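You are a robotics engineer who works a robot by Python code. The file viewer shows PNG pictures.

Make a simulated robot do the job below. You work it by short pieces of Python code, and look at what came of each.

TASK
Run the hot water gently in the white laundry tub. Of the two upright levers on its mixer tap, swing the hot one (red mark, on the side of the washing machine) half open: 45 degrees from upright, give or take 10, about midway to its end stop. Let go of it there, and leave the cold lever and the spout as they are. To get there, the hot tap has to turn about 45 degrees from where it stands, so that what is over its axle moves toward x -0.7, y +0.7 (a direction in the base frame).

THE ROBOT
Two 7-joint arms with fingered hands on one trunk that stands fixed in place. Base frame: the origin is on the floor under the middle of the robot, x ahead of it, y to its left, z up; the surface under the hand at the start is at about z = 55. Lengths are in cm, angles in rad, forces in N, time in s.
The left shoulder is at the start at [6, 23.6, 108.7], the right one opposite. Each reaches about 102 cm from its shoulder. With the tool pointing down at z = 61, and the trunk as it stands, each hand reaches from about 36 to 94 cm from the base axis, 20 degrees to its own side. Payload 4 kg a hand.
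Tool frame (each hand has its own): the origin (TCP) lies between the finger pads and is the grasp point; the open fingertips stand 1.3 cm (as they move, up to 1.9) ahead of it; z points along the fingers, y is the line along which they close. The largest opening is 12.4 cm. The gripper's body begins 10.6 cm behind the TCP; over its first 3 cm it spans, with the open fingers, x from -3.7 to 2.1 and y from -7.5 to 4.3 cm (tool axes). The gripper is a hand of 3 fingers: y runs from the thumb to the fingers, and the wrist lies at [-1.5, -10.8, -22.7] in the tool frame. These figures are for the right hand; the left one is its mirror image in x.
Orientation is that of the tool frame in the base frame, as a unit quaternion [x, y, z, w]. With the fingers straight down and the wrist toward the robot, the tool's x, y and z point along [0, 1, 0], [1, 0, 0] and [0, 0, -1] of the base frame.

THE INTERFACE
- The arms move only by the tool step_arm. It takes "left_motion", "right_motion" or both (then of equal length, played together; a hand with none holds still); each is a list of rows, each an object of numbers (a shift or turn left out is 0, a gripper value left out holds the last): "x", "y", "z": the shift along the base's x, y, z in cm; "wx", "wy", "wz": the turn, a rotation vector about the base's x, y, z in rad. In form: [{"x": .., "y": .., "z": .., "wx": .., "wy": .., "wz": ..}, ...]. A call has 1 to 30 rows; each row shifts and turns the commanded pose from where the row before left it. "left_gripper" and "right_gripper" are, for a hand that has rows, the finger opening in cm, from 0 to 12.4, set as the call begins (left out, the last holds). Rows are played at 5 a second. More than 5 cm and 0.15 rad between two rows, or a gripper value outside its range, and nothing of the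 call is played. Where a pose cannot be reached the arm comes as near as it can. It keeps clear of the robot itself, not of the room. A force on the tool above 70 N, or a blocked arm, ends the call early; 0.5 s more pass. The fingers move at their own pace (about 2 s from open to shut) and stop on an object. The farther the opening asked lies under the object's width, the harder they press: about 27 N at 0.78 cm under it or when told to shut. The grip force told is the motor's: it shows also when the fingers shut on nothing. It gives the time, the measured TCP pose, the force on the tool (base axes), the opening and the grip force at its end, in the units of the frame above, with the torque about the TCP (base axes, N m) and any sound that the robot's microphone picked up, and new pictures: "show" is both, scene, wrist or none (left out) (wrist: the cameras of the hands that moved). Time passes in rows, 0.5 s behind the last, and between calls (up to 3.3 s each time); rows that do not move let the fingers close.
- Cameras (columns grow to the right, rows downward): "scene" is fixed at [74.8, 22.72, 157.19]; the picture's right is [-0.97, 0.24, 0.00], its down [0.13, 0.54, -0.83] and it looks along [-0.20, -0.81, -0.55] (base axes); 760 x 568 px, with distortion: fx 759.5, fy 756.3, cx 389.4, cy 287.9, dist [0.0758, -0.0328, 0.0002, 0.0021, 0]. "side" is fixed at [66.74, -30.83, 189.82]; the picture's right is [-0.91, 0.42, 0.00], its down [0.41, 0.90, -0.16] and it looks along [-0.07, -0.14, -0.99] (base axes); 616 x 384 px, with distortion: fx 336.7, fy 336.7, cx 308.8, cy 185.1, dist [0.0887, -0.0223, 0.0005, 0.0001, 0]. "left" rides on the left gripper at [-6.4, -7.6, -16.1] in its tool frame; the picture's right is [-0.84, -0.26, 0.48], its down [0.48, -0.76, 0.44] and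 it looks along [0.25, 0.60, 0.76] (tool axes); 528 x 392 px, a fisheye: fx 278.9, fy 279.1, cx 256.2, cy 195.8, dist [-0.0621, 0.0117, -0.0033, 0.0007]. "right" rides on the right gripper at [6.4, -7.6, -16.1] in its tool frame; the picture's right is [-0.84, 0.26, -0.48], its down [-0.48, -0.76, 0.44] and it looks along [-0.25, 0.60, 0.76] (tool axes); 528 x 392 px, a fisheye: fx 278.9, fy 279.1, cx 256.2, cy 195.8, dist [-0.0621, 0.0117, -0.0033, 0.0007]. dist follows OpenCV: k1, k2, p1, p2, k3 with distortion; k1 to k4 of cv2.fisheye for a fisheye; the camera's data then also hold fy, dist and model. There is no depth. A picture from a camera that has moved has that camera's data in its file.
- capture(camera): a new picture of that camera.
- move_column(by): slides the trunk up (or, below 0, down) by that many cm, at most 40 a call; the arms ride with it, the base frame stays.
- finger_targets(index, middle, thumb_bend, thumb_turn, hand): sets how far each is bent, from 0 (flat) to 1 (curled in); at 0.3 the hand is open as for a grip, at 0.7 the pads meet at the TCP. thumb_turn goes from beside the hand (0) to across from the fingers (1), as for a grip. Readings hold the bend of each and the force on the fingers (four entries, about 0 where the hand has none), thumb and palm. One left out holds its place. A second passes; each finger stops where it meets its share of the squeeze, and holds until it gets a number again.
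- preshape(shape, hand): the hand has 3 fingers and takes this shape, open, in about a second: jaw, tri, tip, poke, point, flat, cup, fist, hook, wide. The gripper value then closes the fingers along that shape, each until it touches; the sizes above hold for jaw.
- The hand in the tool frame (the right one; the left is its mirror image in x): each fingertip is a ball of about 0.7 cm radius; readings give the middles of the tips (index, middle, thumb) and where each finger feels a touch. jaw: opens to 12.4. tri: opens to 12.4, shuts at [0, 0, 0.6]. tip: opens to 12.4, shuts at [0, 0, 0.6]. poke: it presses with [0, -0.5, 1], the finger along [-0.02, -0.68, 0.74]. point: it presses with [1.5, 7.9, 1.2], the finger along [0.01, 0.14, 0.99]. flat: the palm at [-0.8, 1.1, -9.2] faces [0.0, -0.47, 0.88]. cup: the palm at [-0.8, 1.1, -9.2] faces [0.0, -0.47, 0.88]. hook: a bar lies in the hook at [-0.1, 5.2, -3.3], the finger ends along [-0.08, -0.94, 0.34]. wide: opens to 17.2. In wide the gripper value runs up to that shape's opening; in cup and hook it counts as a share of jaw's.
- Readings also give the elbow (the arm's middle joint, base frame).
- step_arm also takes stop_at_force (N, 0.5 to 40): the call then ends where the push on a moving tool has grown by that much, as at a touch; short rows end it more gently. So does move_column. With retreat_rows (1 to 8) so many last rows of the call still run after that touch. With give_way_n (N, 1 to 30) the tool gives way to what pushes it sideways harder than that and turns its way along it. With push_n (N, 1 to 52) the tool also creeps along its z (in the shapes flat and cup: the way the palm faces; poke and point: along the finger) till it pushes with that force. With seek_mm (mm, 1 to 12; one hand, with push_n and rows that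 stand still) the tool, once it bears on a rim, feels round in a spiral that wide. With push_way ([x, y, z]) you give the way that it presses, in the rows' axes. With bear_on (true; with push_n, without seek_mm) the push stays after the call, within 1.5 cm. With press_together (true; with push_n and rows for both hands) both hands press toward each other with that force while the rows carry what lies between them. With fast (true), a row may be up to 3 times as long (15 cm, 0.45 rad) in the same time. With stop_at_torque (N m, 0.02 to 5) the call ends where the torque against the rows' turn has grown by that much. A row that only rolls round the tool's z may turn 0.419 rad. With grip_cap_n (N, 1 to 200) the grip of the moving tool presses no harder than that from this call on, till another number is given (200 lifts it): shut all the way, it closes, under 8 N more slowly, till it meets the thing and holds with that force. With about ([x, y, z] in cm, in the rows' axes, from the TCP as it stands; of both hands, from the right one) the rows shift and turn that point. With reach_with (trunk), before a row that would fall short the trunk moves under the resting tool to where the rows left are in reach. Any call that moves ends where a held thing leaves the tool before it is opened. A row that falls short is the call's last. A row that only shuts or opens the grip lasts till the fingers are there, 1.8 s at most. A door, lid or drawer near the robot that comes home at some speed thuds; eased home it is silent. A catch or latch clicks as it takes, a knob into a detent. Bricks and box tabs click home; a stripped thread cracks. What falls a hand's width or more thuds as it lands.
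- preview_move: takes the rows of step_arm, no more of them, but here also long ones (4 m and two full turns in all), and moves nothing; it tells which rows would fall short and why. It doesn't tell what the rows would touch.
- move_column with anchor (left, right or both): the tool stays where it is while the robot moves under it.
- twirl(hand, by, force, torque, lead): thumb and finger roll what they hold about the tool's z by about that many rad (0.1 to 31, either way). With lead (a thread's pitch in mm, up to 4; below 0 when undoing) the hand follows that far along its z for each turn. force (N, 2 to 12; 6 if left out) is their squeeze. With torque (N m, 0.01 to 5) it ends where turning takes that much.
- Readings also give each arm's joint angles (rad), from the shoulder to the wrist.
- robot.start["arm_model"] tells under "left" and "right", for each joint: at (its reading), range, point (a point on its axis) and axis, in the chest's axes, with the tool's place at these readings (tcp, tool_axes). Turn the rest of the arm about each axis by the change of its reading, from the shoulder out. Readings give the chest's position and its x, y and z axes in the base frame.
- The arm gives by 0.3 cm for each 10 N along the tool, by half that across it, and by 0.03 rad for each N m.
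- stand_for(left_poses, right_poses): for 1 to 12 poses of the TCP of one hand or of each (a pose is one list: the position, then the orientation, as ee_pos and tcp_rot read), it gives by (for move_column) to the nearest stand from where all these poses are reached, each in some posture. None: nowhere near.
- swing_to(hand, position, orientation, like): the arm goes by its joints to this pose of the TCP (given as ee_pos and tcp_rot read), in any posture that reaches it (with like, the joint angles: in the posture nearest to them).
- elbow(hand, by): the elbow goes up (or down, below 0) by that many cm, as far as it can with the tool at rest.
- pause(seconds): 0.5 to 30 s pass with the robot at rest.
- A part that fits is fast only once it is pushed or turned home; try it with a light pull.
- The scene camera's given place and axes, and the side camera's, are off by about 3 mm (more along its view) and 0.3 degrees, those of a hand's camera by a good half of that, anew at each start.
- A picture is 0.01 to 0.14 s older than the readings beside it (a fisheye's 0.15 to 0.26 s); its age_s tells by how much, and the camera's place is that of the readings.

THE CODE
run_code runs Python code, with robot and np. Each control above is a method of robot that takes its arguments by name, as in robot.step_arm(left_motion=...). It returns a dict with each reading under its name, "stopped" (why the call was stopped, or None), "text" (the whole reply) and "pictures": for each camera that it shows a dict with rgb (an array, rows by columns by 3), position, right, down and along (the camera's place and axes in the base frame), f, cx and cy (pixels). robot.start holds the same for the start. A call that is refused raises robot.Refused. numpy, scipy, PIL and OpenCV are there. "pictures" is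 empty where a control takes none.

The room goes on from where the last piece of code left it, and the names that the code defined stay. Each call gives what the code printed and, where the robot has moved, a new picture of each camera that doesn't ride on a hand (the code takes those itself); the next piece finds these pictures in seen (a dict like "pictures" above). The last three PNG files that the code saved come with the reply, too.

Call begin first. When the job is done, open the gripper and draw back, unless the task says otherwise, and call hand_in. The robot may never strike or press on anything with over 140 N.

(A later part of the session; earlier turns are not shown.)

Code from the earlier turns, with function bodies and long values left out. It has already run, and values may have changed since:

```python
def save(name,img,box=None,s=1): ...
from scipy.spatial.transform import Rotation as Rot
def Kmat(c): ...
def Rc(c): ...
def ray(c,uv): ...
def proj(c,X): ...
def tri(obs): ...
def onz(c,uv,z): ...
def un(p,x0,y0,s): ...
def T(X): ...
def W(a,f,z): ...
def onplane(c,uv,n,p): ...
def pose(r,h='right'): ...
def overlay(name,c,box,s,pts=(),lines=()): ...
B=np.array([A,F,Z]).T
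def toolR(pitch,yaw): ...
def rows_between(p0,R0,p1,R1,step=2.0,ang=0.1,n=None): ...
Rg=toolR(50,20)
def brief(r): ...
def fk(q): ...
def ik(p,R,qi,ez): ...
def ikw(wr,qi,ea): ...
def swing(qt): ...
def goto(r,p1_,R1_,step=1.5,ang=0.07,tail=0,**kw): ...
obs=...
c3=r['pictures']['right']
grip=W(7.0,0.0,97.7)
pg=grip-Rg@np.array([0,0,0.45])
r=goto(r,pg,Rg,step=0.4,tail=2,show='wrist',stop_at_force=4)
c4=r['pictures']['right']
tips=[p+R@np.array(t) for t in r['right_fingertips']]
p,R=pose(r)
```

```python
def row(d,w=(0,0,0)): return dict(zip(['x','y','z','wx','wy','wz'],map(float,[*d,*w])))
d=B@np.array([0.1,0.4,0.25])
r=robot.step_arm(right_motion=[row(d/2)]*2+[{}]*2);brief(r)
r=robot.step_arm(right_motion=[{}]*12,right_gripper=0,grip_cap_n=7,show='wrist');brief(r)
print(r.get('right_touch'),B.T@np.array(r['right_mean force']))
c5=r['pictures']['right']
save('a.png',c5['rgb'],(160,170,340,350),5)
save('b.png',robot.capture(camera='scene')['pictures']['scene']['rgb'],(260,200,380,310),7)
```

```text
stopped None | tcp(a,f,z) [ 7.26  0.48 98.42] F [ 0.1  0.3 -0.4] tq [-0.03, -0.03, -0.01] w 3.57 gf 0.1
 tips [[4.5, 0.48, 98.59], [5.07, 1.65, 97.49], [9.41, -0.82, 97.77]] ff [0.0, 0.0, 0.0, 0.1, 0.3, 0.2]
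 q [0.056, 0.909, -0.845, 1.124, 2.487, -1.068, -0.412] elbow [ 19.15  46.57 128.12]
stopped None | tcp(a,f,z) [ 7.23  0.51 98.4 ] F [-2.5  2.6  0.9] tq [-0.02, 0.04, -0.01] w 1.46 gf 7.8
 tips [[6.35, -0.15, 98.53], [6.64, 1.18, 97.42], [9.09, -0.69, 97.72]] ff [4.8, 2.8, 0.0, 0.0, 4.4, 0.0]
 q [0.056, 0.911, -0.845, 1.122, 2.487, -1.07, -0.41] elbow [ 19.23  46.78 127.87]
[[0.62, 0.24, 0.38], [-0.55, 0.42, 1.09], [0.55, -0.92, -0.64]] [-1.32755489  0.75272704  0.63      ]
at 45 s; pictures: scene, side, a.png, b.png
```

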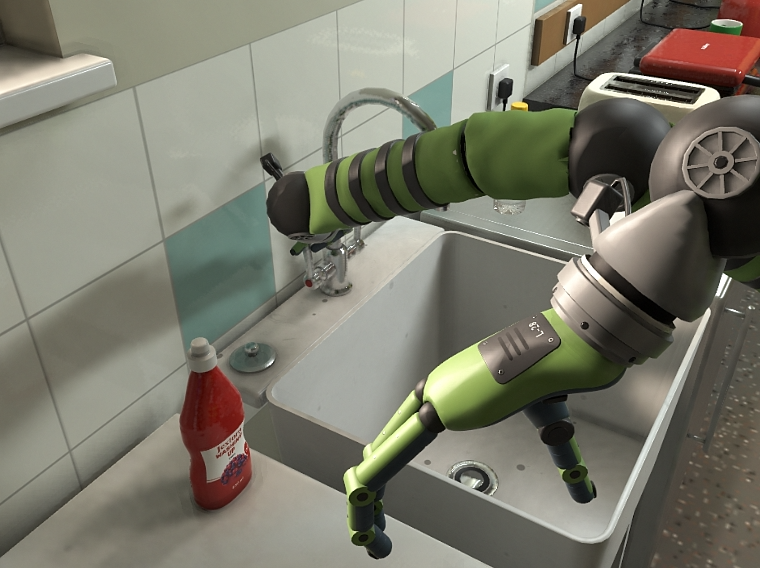

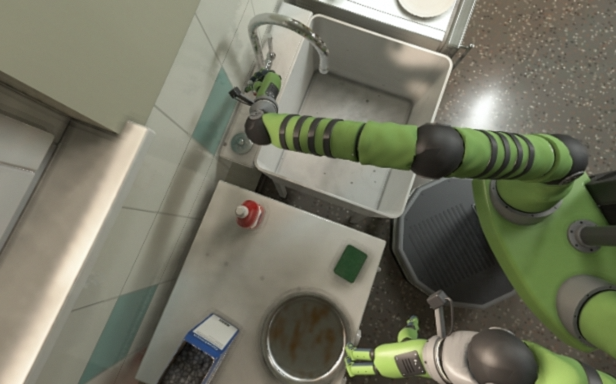

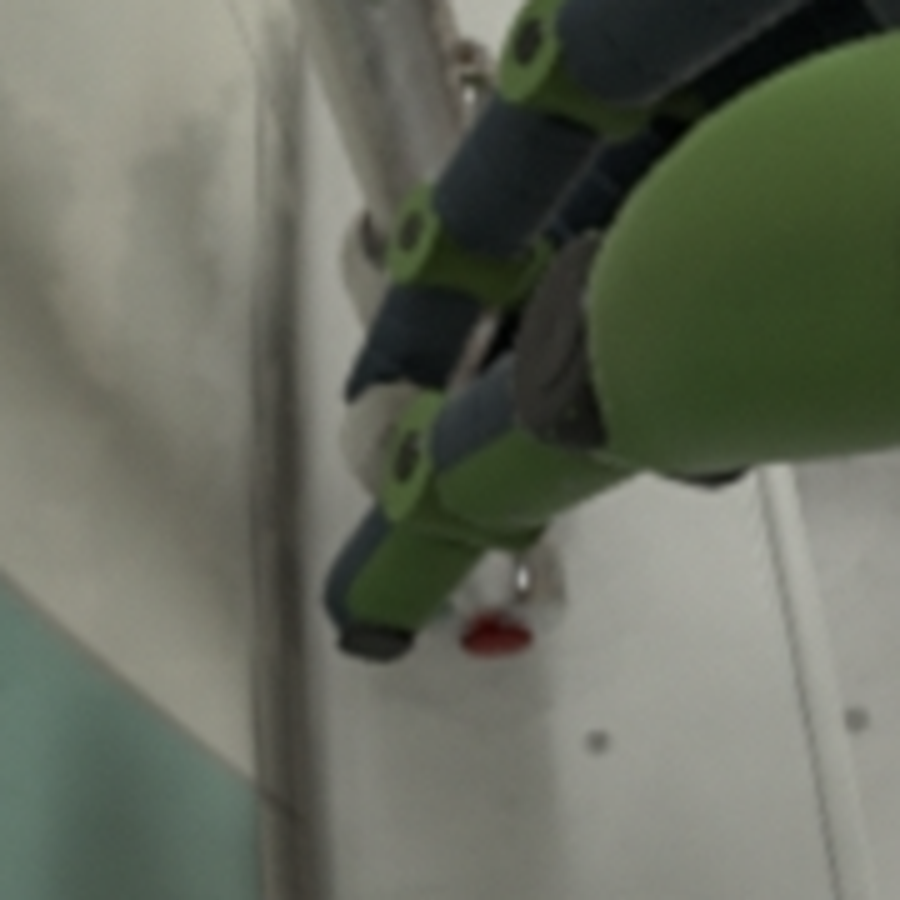

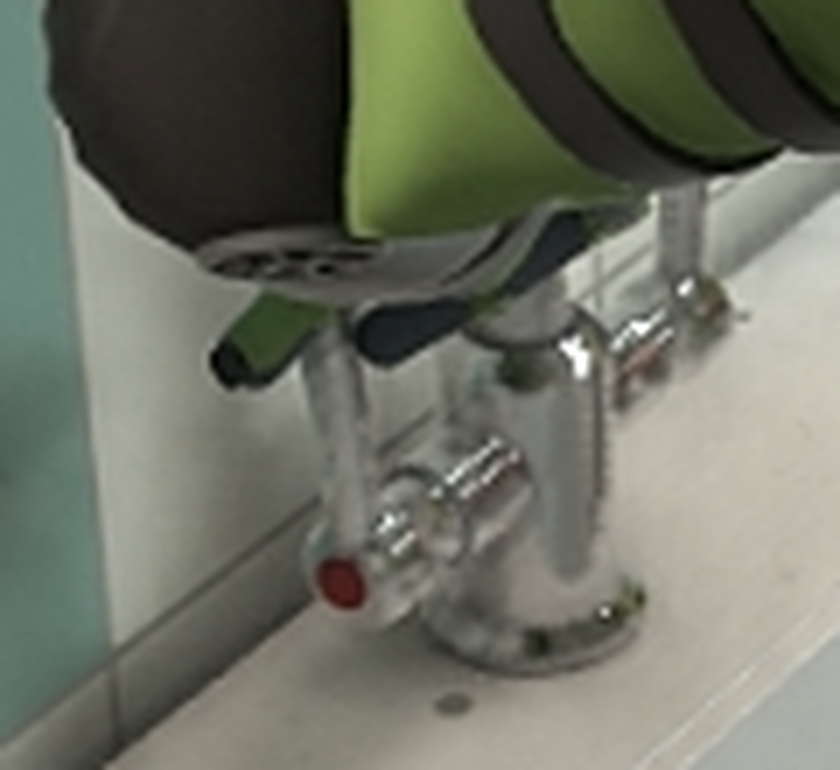

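```python
hub=W(6.1,0.25,91.2)
r=robot.step_arm(right_motion=[{}]*4,right_gripper=0,grip_cap_n=12);brief(r)
print(r.get('right_touch'),B.T@np.array(r['right_mean force']))
p0,R0=pose(r);ang=0
def arc(th0,th1,n):
    ps=[hub+Rot.from_rotvec(-B[:,0]*np.radians(t)).apply(p0-hub) for t in np.linspace(th0,th1,n+1)]
    return [row(b-a,-B[:,0]*np.radians(th1-th0)/n) for a,b in zip(ps[:-1],ps[1:])]
def look(r):
    brief(r);p,R=pose(r)
    print('touch',r.get('right_touch'),'meanF',(B.T@np.array(r.get('right_mean force',[0,0,0]))).round(1),'turned',np.degrees(B.T@Rot.from_matrix(R@R0.T).as_rotvec()).round(1))
    print([l for l in r['text'].split('\n') if 'sound' in l.lower() or 'stop' in l.lower()])
    c=robot.capture(camera='right')['pictures']['right'];s=robot.capture(camera='scene')['pictures']['scene']
    save('a.png',c['rgb'],None,2);save('b.png',s['rgb'],(260,200,380,310),7)
    return c,s
r=robot.step_arm(right_motion=arc(0,12,8)+[{}]*3,stop_at_force=12)
c6,s6=look(r)
```

```text
stopped None | tcp(a,f,z) [ 7.21  0.67 98.51] F [-2.   3.2  1.1] tq [-0.07, 0.13, -0.06] w 1.13 gf 11.3
 tips [[6.38, -0.05, 98.57], [6.74, 1.37, 97.61], [8.85, -0.4, 97.76]] ff [7.8, 5.4, 0.0, 0.0, 8.8, 0.0]
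 q [0.056, 0.911, -0.846, 1.122, 2.485, -1.072, -0.41] elbow [ 19.23  46.78 127.87]
[[0.65, 0.2, 0.49], [-0.45, 0.42, 1.15], [0.41, -0.87, -0.55]] [-2.29307536  2.09148401  1.6       ]
stopped None | tcp(a,f,z) [ 7.15  2.28 98.12] F [-0.8  3.6  0. ] tq [0.02, -0.01, -0.04] w 0.0 gf 9.9
 tips [[6.8, 1.46, 98.44], [7.44, 2.36, 97.13], [7.95, 1.31, 97.78]] ff [6.0, 0.0, 0.1, 0.0, 0.1, 0.0]
 q [-0.089, 0.911, -0.979, 1.374, 2.37, -0.85, -0.063] elbow [ 22.24  49.32 129.69]
touch [[1.02, -0.31, 0.86], None, None] meanF [-1.6  2.6  0.2] turned [-12.1  -0.4  -0. ]
[]
at 48 s; pictures: scene, side, a.png, b.png
```

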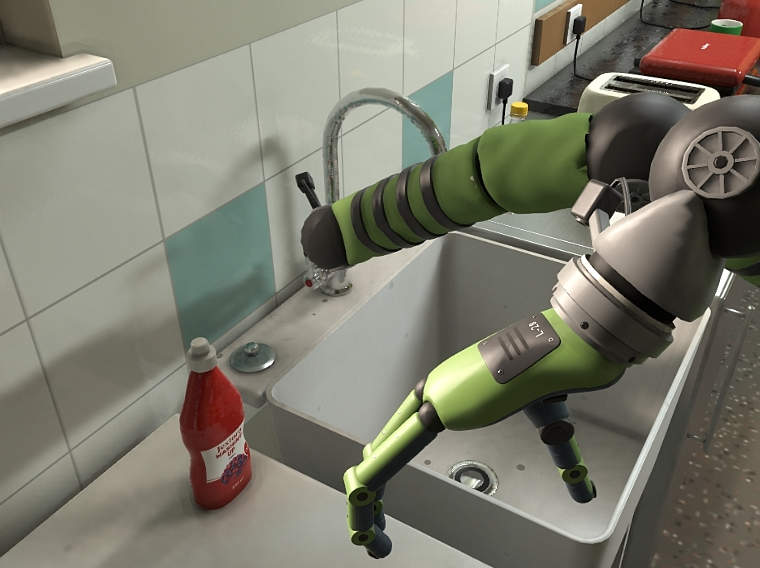

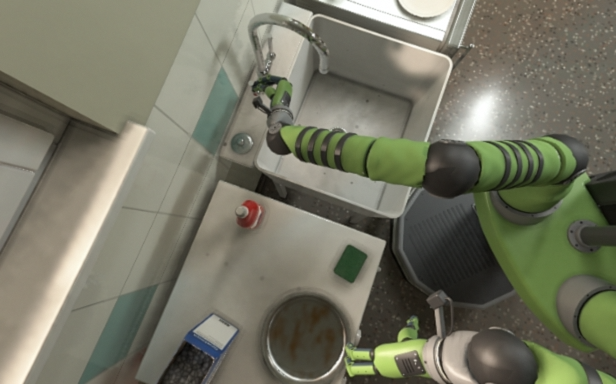

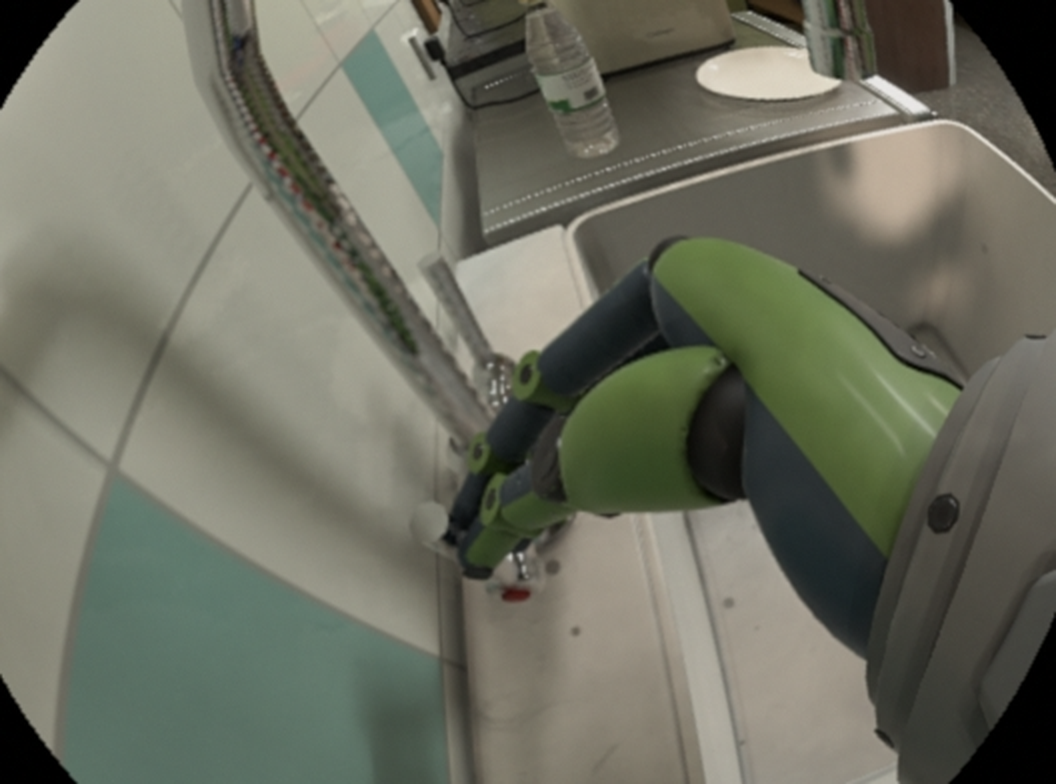

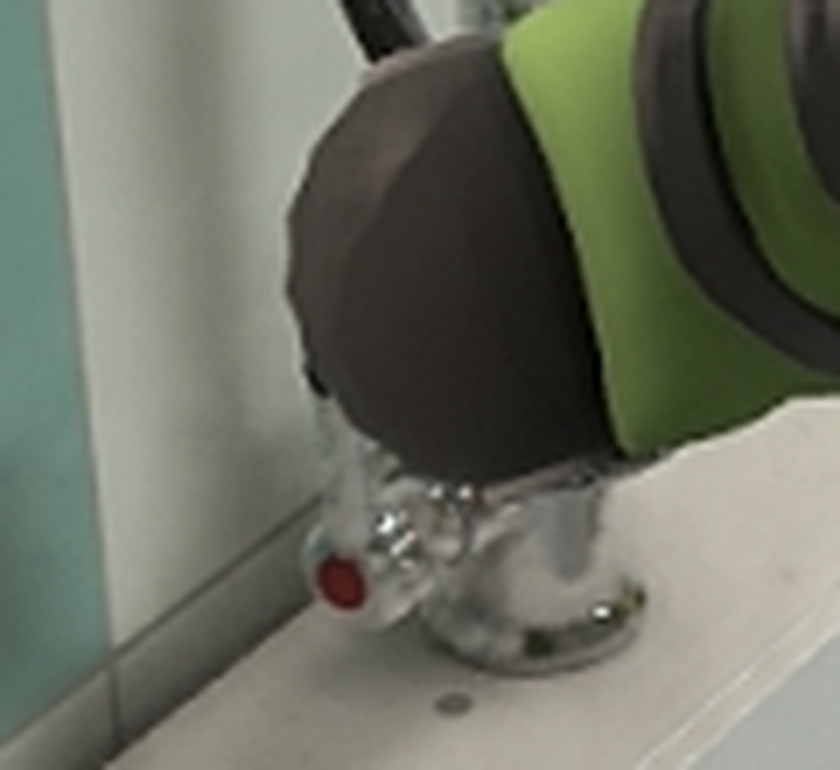

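```python
p,R=pose(r)
r=goto(r,p+B@np.array([0.2,1.2,0]),R,step=0.4,stop_at_force=6)
r=robot.step_arm(right_motion=[{}]*8,right_gripper=4.3);brief(r)
r=goto(r,W(7.5,2.5,97.9),Rg,step=0.4,ang=0.04,stop_at_force=4)
if r['stopped'] is None:
    r=goto(r,W(7.45,-0.6,97.7),Rg,step=0.3,tail=2,stop_at_force=3)
c6,s6=look(r)
save('c.png',c6['rgb'],(160,170,340,350),5)
```

```text
stopped stopped in row 4 (right hand): the held thing left the tool; the commanded pose is now the measured one | tcp(a,f,z) [ 7.46  2.47 98.17] F [ 0.9  0.5 -0.5] tq [0.02, 0.0, -0.01] w 0.0 gf 11.0
 tips [[7.01, 1.63, 98.46], [7.43, 2.72, 97.17], [7.91, 1.65, 97.7]] ff [0.0, 0.0, 0.0, 0.1, 0.0, 0.1]
 q [-0.101, 0.906, -0.981, 1.389, 2.361, -0.85, -0.052] elbow [ 22.38  49.61 130.12]
stopped None | tcp(a,f,z) [ 7.48  2.69 98.15] F [ 1.  -0.  -0.2] tq [-0.04, -0.03, 0.01] w 4.12 gf 0.1
 tips [[4.48, 2.84, 98.24], [4.9, 3.79, 96.92], [10.08, 1.18, 97.84]] ff [0.1, 0.0, 0.0, 0.0, 0.0, 0.0]
 q [-0.101, 0.906, -0.983, 1.391, 2.36, -0.848, -0.051] elbow [ 22.36  50.03 129.98]
stopped None | tcp(a,f,z) [ 7.51  2.49 98.02] F [-0.  -0.6 -0.2] tq [-0.02, 0.02, -0.01] w 4.12 gf 0.1
 tips [[4.51, 2.61, 98.14], [4.93, 3.81, 97.04], [10.12, 1.09, 97.41]] ff [0.0, 0.0, 0.0, 0.0, 0.1, 0.1]
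 q [0.012, 0.874, -0.846, 1.227, 2.447, -1.037, -0.351] elbow [ 19.62  47.73 129.64]
stopped None | tcp(a,f,z) [ 7.44 -0.56 97.5 ] F [-0.1  0.8 -0.3] tq [0.02, -0.02, 0.0] w 4.12 gf 0.0
 tips [[4.44, -0.44, 97.62], [4.86, 0.76, 96.52], [10.05, -1.97, 96.89]] ff [0.1, 0.0, 0.0, 0.0, 0.0, 0.0]
 q [0.101, 0.932, -0.801, 1.063, 2.477, -1.087, -0.412] elbow [ 18.65  45.83 127.06]
stopped None | tcp(a,f,z) [ 7.44 -0.56 97.5 ] F [-0.1  0.8 -0.3] tq [0.02, -0.02, 0.0] w 4.12 gf 0.0
 tips [[4.44, -0.44, 97.62], [4.86, 0.76, 96.52], [10.05, -1.97, 96.89]] ff [0.1, 0.0, 0.0, 0.0, 0.0, 0.0]
 q [0.101, 0.932, -0.801, 1.063, 2.477, -1.087, -0.412] elbow [ 18.65  45.83 127.06]
touch None meanF [ 0.4 -0.2  0. ] turned [-0.2 -0.5  0.2]
[]
at 57 s; pictures: scene, side, a.png, b.png, c.png
```

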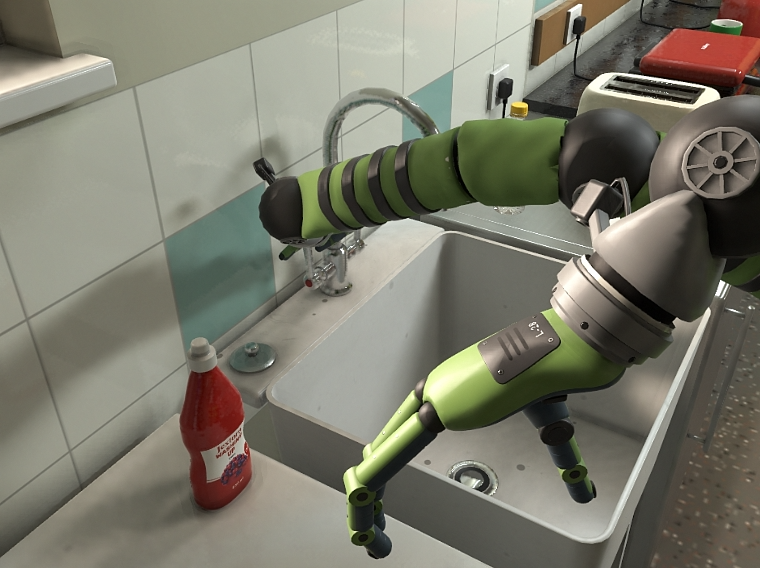

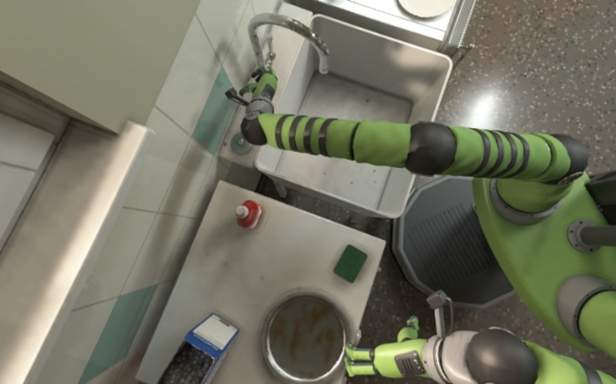

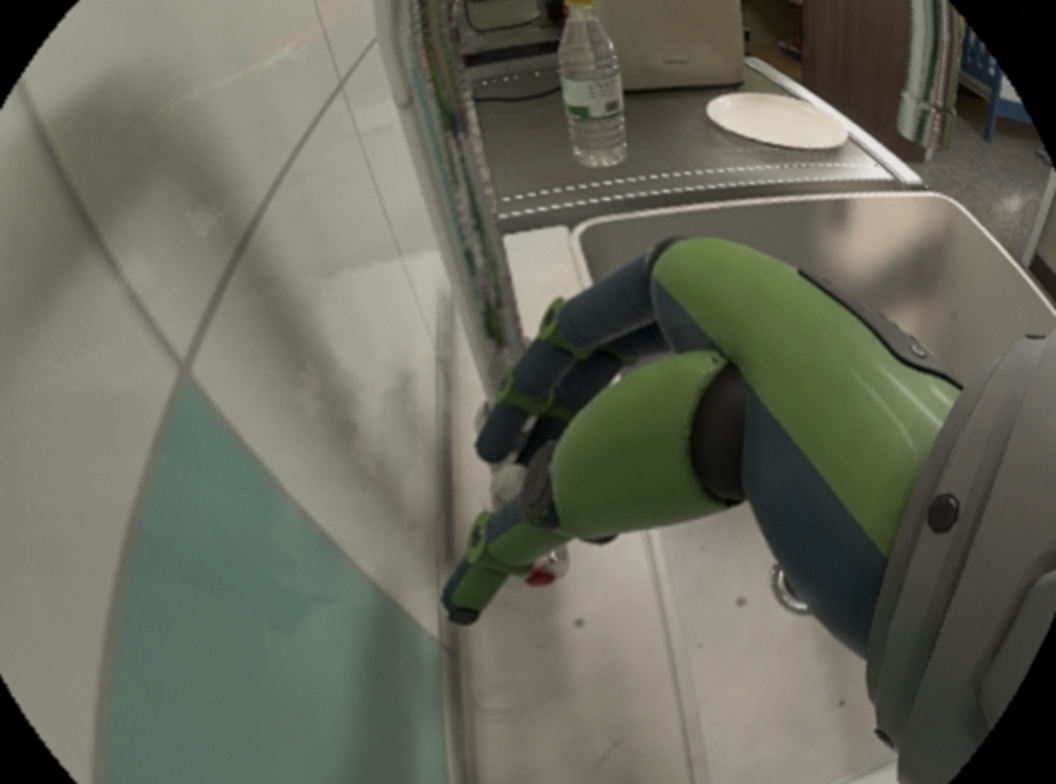

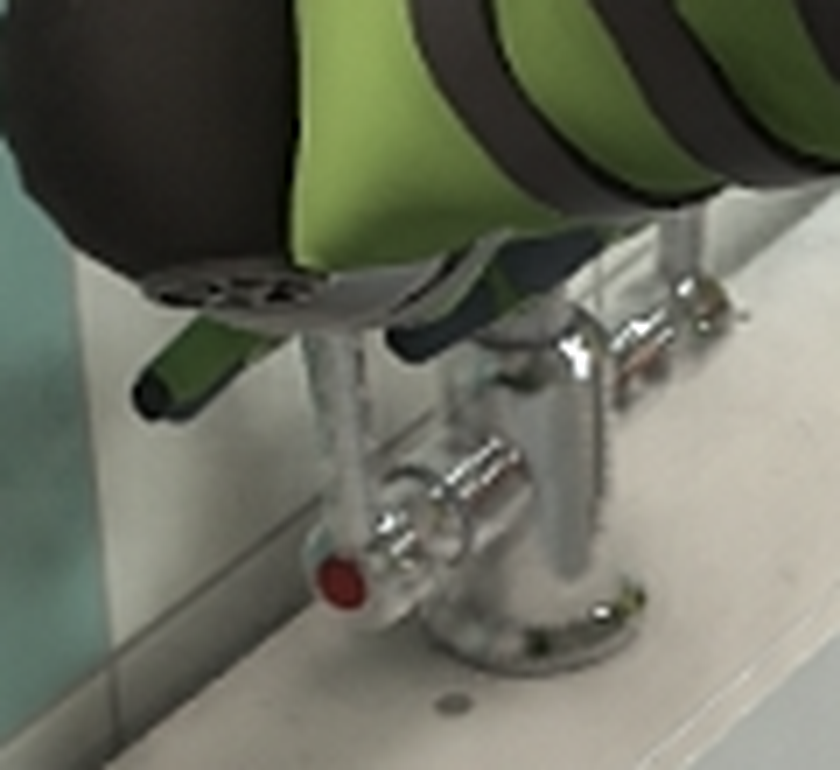

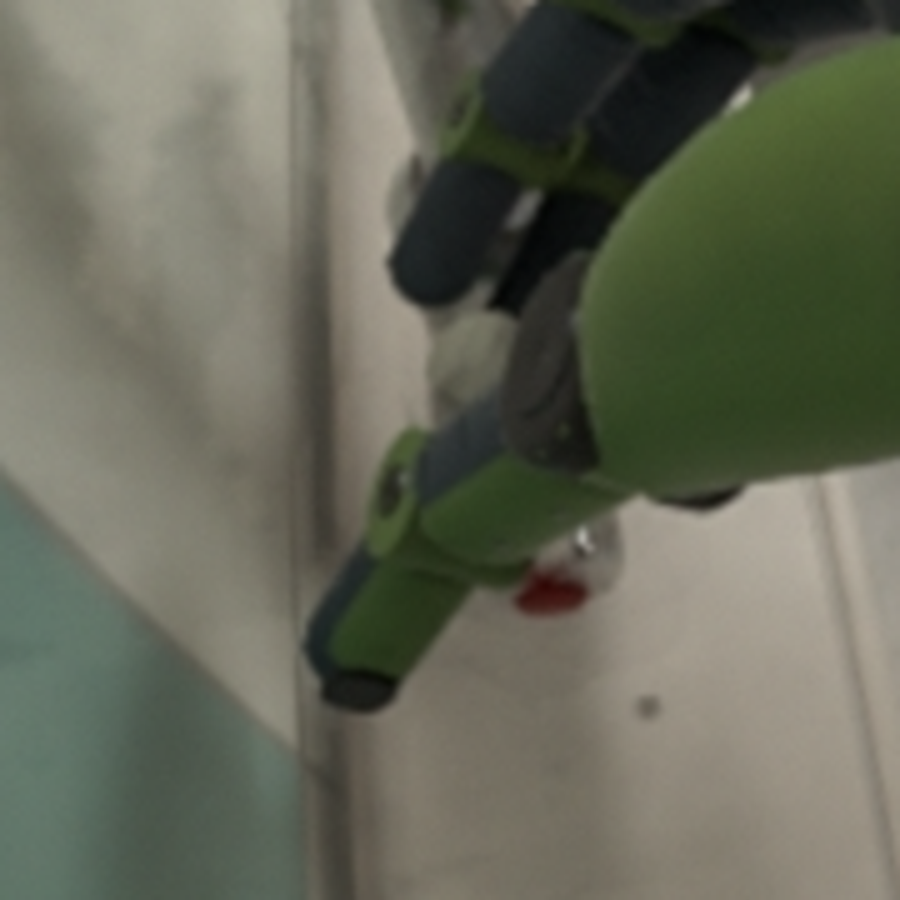

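```python
def touches(r):
    p,R=pose(r)
    print('touch tap frame',[None if t is None else T(p+R@np.array(t)).tolist() for t in (r.get('right_touch') or [])])
d=B@np.array([-0.2,-0.15,0.1])
r=robot.step_arm(right_motion=[row(d/2)]*2+[{}]*2);brief(r)
r=robot.step_arm(right_motion=[{}]*14,right_gripper=0,grip_cap_n=7)
c7,s7=look(r);touches(r)
save('a.png',c7['rgb'],(160,170,340,350),5)
```

```text
stopped None | tcp(a,f,z) [ 7.33 -0.69 97.67] F [-0.4 -0.3 -0.4] tq [-0.02, 0.02, -0.04] w 4.12 gf 0.1
 tips [[4.33, -0.57, 97.79], [4.75, 0.63, 96.69], [9.94, -2.09, 97.06]] ff [0.0, 0.1, 0.2, 0.1, 0.1, 0.0]
 q [0.106, 0.934, -0.798, 1.054, 2.477, -1.089, -0.417] elbow [ 18.82  45.42 126.58]
stopped None | tcp(a,f,z) [ 7.32 -0.68 97.71] F [ 2.9 -2.3  0.4] tq [-0.08, 0.18, -0.02] w 1.85 gf 7.1
 tips [[6.9, -1.24, 97.96], [6.01, 0.04, 96.66], [9.3, -1.96, 97.13]] ff [0.1, 4.6, 0.0, 0.0, 7.4, 0.1]
 q [0.106, 0.937, -0.799, 1.049, 2.473, -1.098, -0.421] elbow [ 18.64  45.75 126.85]
touch [None, [-1.1, 1.08, 0.54], [0.25, -0.48, -2.09]] meanF [ 1.3 -1.1 -0.2] turned [0. 0. 0.]
[]
touch tap frame [None, [6.47, 0.16, 96.6], [8.17, 0.24, 99.47]]
at 61 s; pictures: scene, side, b.png, a.png
```

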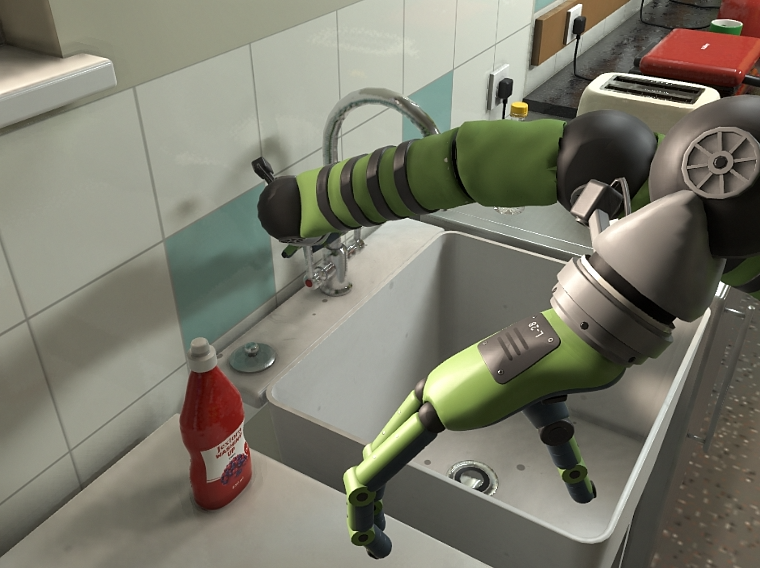

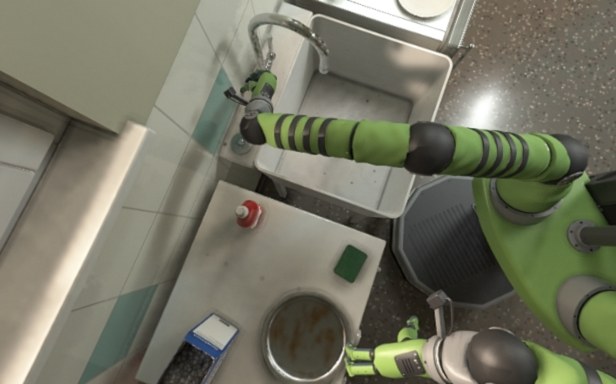

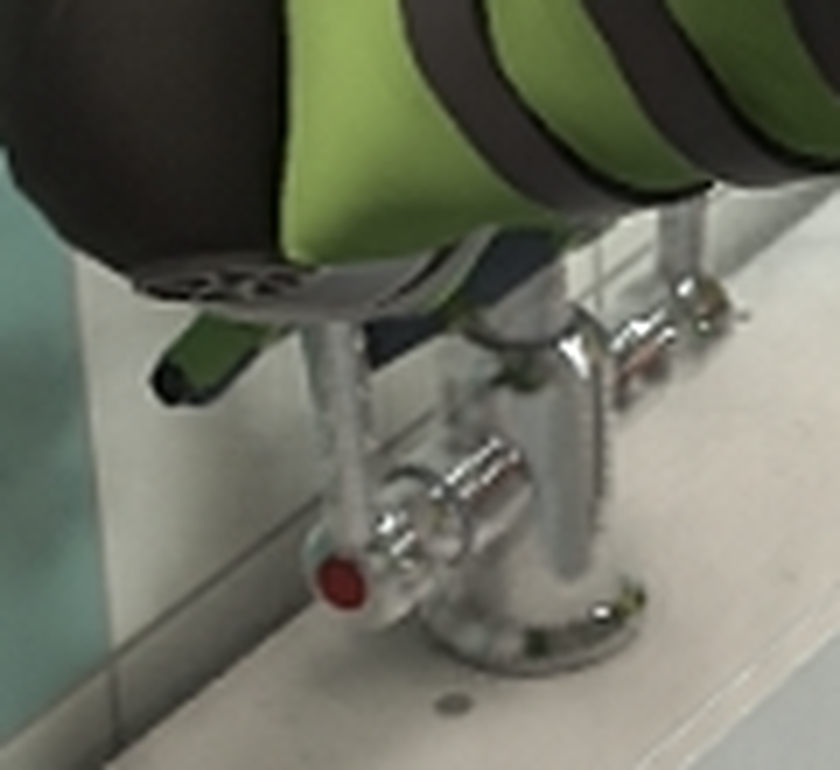

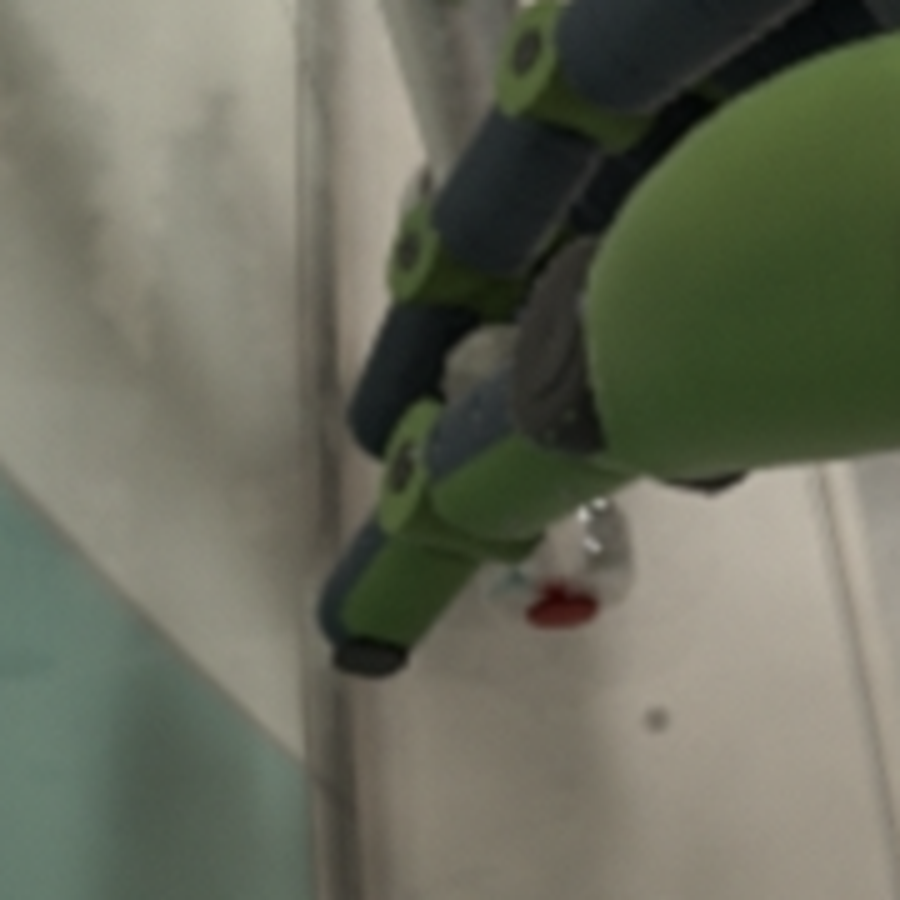

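```python
hub=W(6.1,0.1,91.1)
p0,R0=pose(r)
r=robot.step_arm(right_motion=arc(0,14,10)+[{}]*3,stop_at_force=14)
c8,s8=look(r);touches(r)
```

```text
stopped None | tcp(a,f,z) [ 7.35  0.67 97.67] F [ 1.4 -2.3  1.7] tq [-0.03, 0.21, -0.06] w 1.85 gf 6.8
 tips [[6.93, 0.18, 98.06], [6.03, 1.1, 96.48], [9.34, -0.71, 97.4]] ff [0.0, 4.7, 0.0, 0.1, 7.6, 0.0]
 q [-0.049, 0.935, -0.949, 1.323, 2.335, -0.857, -0.024] elbow [ 21.81  48.55 128.49]
touch [None, [-1.12, 1.05, 0.52], [0.47, -0.47, -2.13]] meanF [ 1.9 -2.8  1.6] turned [-14.1   0.3   0.2]
[]
touch tap frame [None, [6.53, 1.22, 96.39], [8.15, 1.9, 99.35]]
at 64 s; pictures: scene, side, a.png, b.png
```

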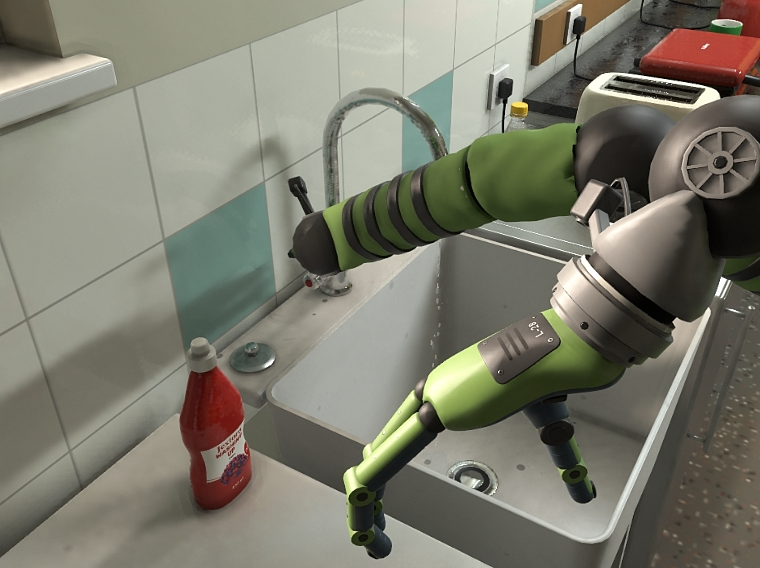

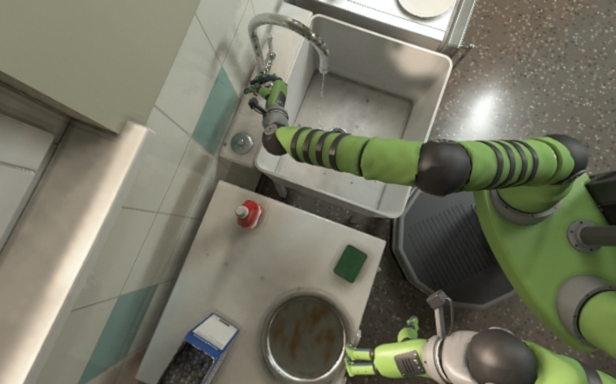

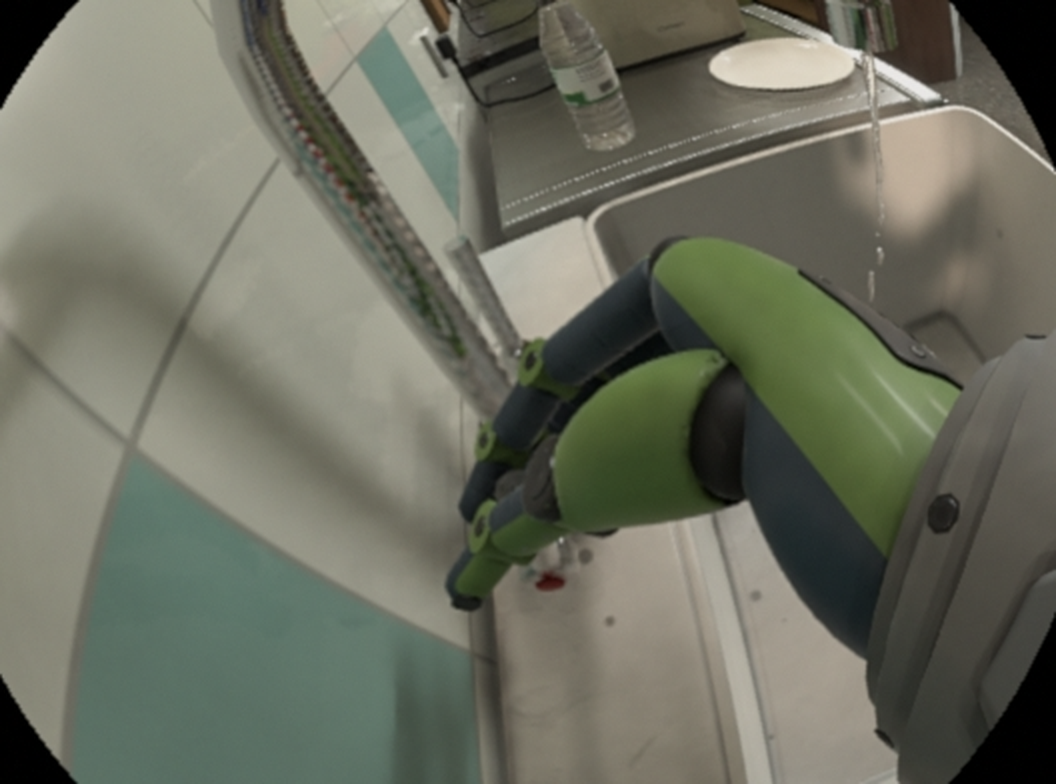

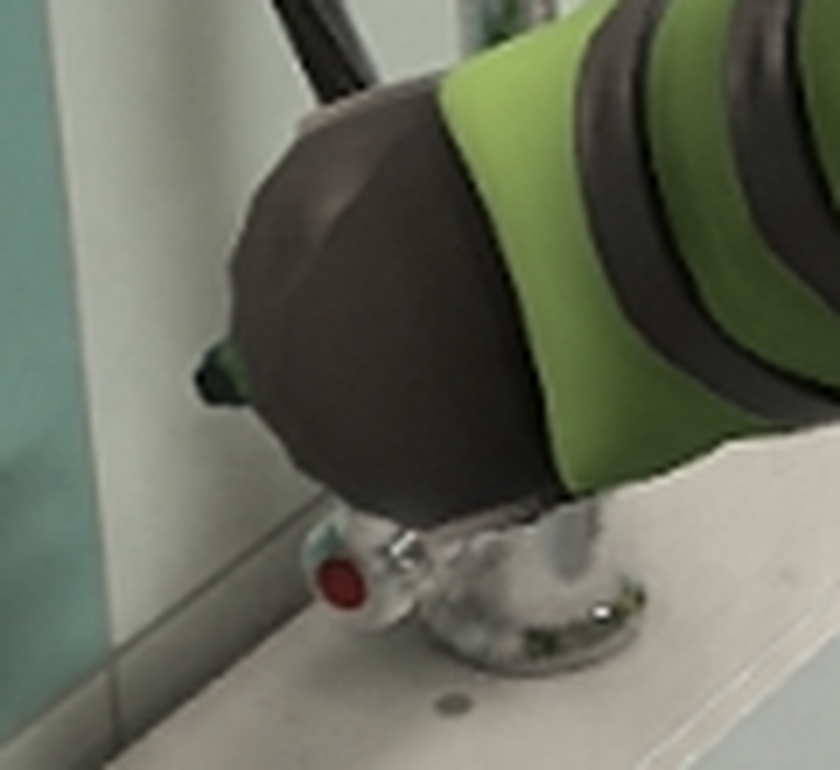

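```python
print(robot.preview_move(right_motion=arc(14,47,22))['text'])
r=robot.step_arm(right_motion=arc(14,31,12)+[{}]*2,stop_at_force=12)
brief(r);touches(r)
if r['stopped'] is None and r['right_gripper_width']>1.2:
    r=robot.step_arm(right_motion=arc(31,46,11)+[{}]*3,stop_at_force=12)
c9,s9=look(r);touches(r)
save('b.png',s9['rgb'],(260,200,420,340),6)
```

```text
every row is in reach
right fingertips at the last pose, as now bent (base frame): [[60.3, -74.8, 96.8], [59.6, -75.4, 94.9], [62.7, -73.8, 96.7]]
stopped None | tcp(a,f,z) [ 7.33  2.53 97.35] F [ 2.2 -3.2  0.3] tq [-0.05, 0.13, -0.11] w 1.79 gf 7.4
 tips [[6.91, 2.17, 97.86], [6.02, 2.6, 96.09], [9.32, 1.13, 97.5]] ff [0.1, 4.6, 0.0, 0.0, 7.2, 0.0]
 q [-0.206, 1.086, -1.173, 1.541, 2.19, -0.625, 0.506] elbow [ 28.47  51.47 126.05]
touch tap frame [None, [6.53, 2.76, 96.0], [8.18, 4.11, 98.51]]
stopped None | tcp(a,f,z) [ 7.31  4.17 96.47] F [ 2.  -3.4  1.6] tq [-0.05, 0.11, -0.16] w 1.79 gf 7.3
 tips [[6.89, 3.95, 97.05], [5.99, 3.91, 95.23], [9.36, 2.9, 96.85]] ff [0.0, 4.2, 0.0, 0.0, 7.5, 0.1]
 q [-0.278, 1.349, -1.363, 1.639, 2.152, -0.476, 0.958] elbow [ 34.88  54.1  118.65]
touch [None, [-1.12, 1.09, 0.51], [0.46, -0.48, -2.15]] meanF [ 2.7 -2.7  2.1] turned [-45.7   0.1   0.3]
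[]
touch tap frame [None, [6.46, 3.99, 95.08], [8.12, 6.12, 97.25]]
at 73 s; pictures: scene, side, a.png, b.png
```

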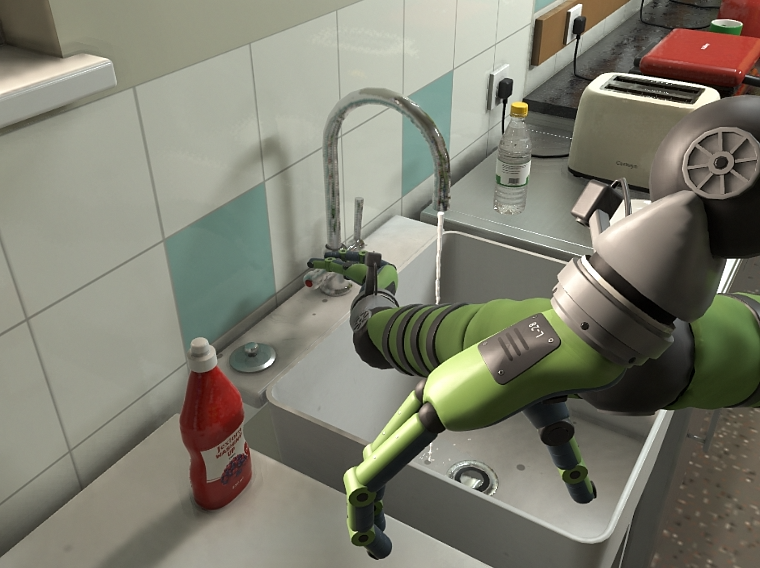

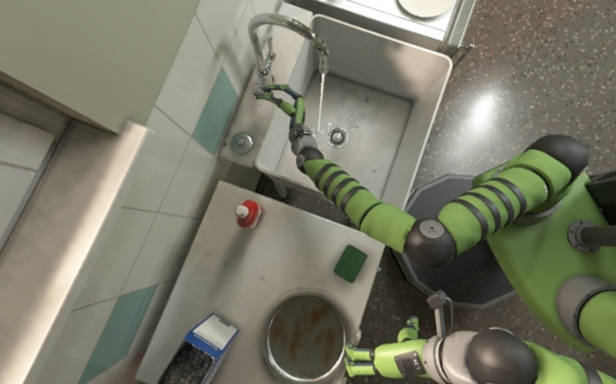

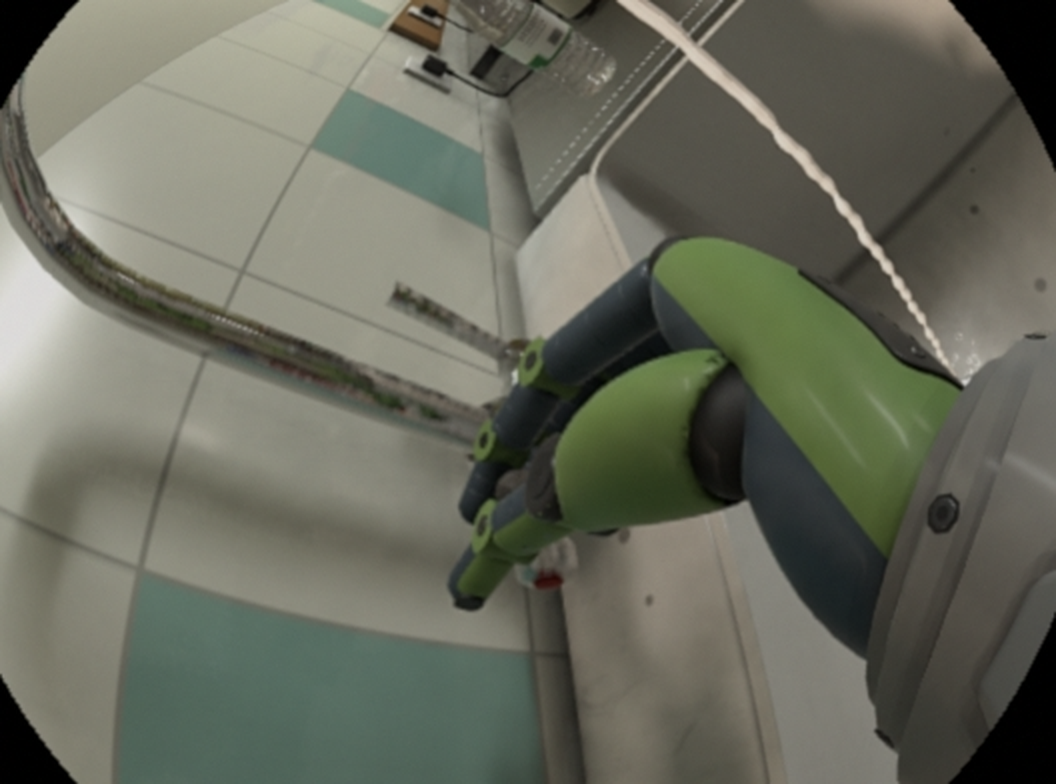

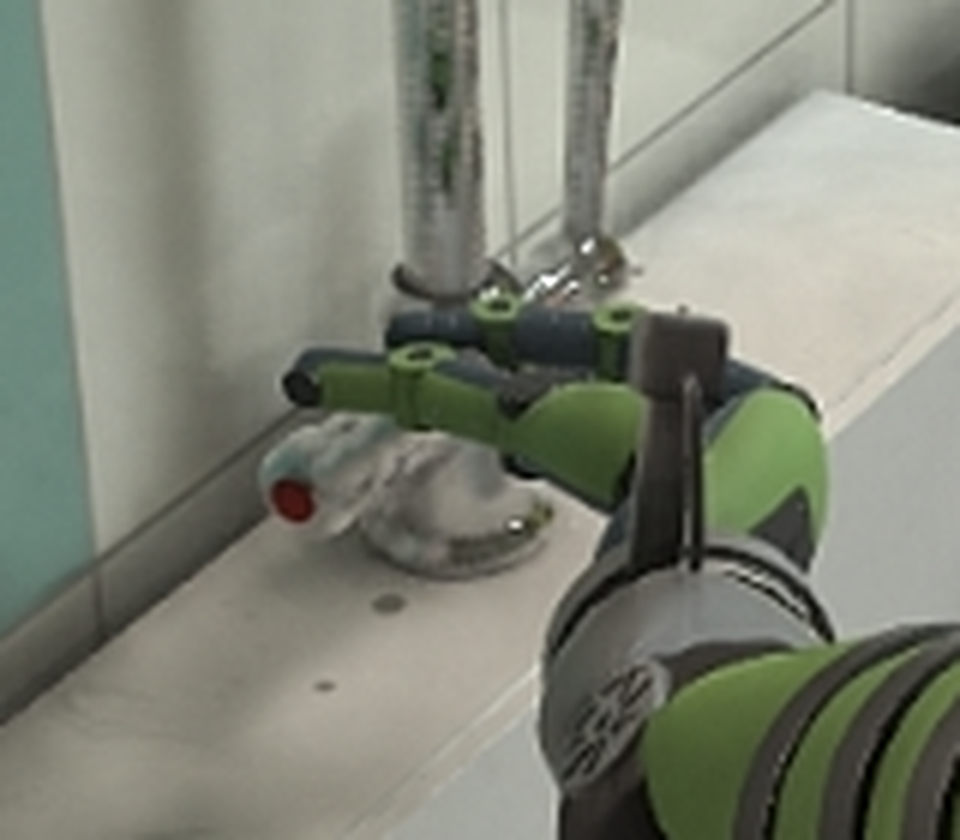

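```python
r=robot.step_arm(right_motion=[{}]*8,right_gripper=4.4);brief(r);touches(r)
p,R=pose(r)
r=goto(r,p+B@np.array([0.8,3.3,3.5]),R,step=0.5,tail=1,stop_at_force=2.5)
c10,s10=look(r);touches(r)
save('b.png',s10['rgb'],(260,200,420,340),6)
```

```text
stopped None | tcp(a,f,z) [ 7.31  4.1  96.46] F [-0.5 -0.6  0.1] tq [-0.01, 0.03, 0.02] w 4.54 gf 0.1
 tips [[4.28, 4.24, 96.5], [4.65, 4.39, 94.88], [10.01, 2.55, 97.11]] ff [0.0, 0.0, 0.0, 0.0, 0.0, 0.0]
 q [-0.274, 1.344, -1.354, 1.632, 2.155, -0.489, 0.946] elbow [ 34.66  53.9  118.72]
touch tap frame []
stopped None | tcp(a,f,z) [ 7.99  7.57 99.87] F [0.5 0.4 0.5] tq [0.01, -0.01, 0.03] w 4.54 gf 0.1
 tips [[4.96, 7.67, 99.9], [5.32, 7.82, 98.29], [10.69, 6.04, 100.54]] ff [0.0, 0.1, 0.1, 0.0, 0.1, 0.0]
 q [-0.394, 1.311, -1.41, 1.773, 2.114, -0.449, 0.981] elbow [ 36.37  57.29 121.24]
stopped None | tcp(a,f,z) [ 7.99  7.57 99.87] F [0.5 0.4 0.5] tq [0.01, -0.01, 0.03] w 4.54 gf 0.1
 tips [[4.96, 7.67, 99.9], [5.32, 7.82, 98.29], [10.69, 6.04, 100.54]] ff [0.0, 0.1, 0.1, 0.0, 0.1, 0.0]
 q [-0.394, 1.311, -1.41, 1.773, 2.114, -0.449, 0.981] elbow [ 36.37  57.29 121.24]
touch None meanF [0. 0. 0.] turned [-46.   -0.    0.4]
[]
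touch tap frame []
at 79 s; pictures: scene, side, a.png, b.png
```

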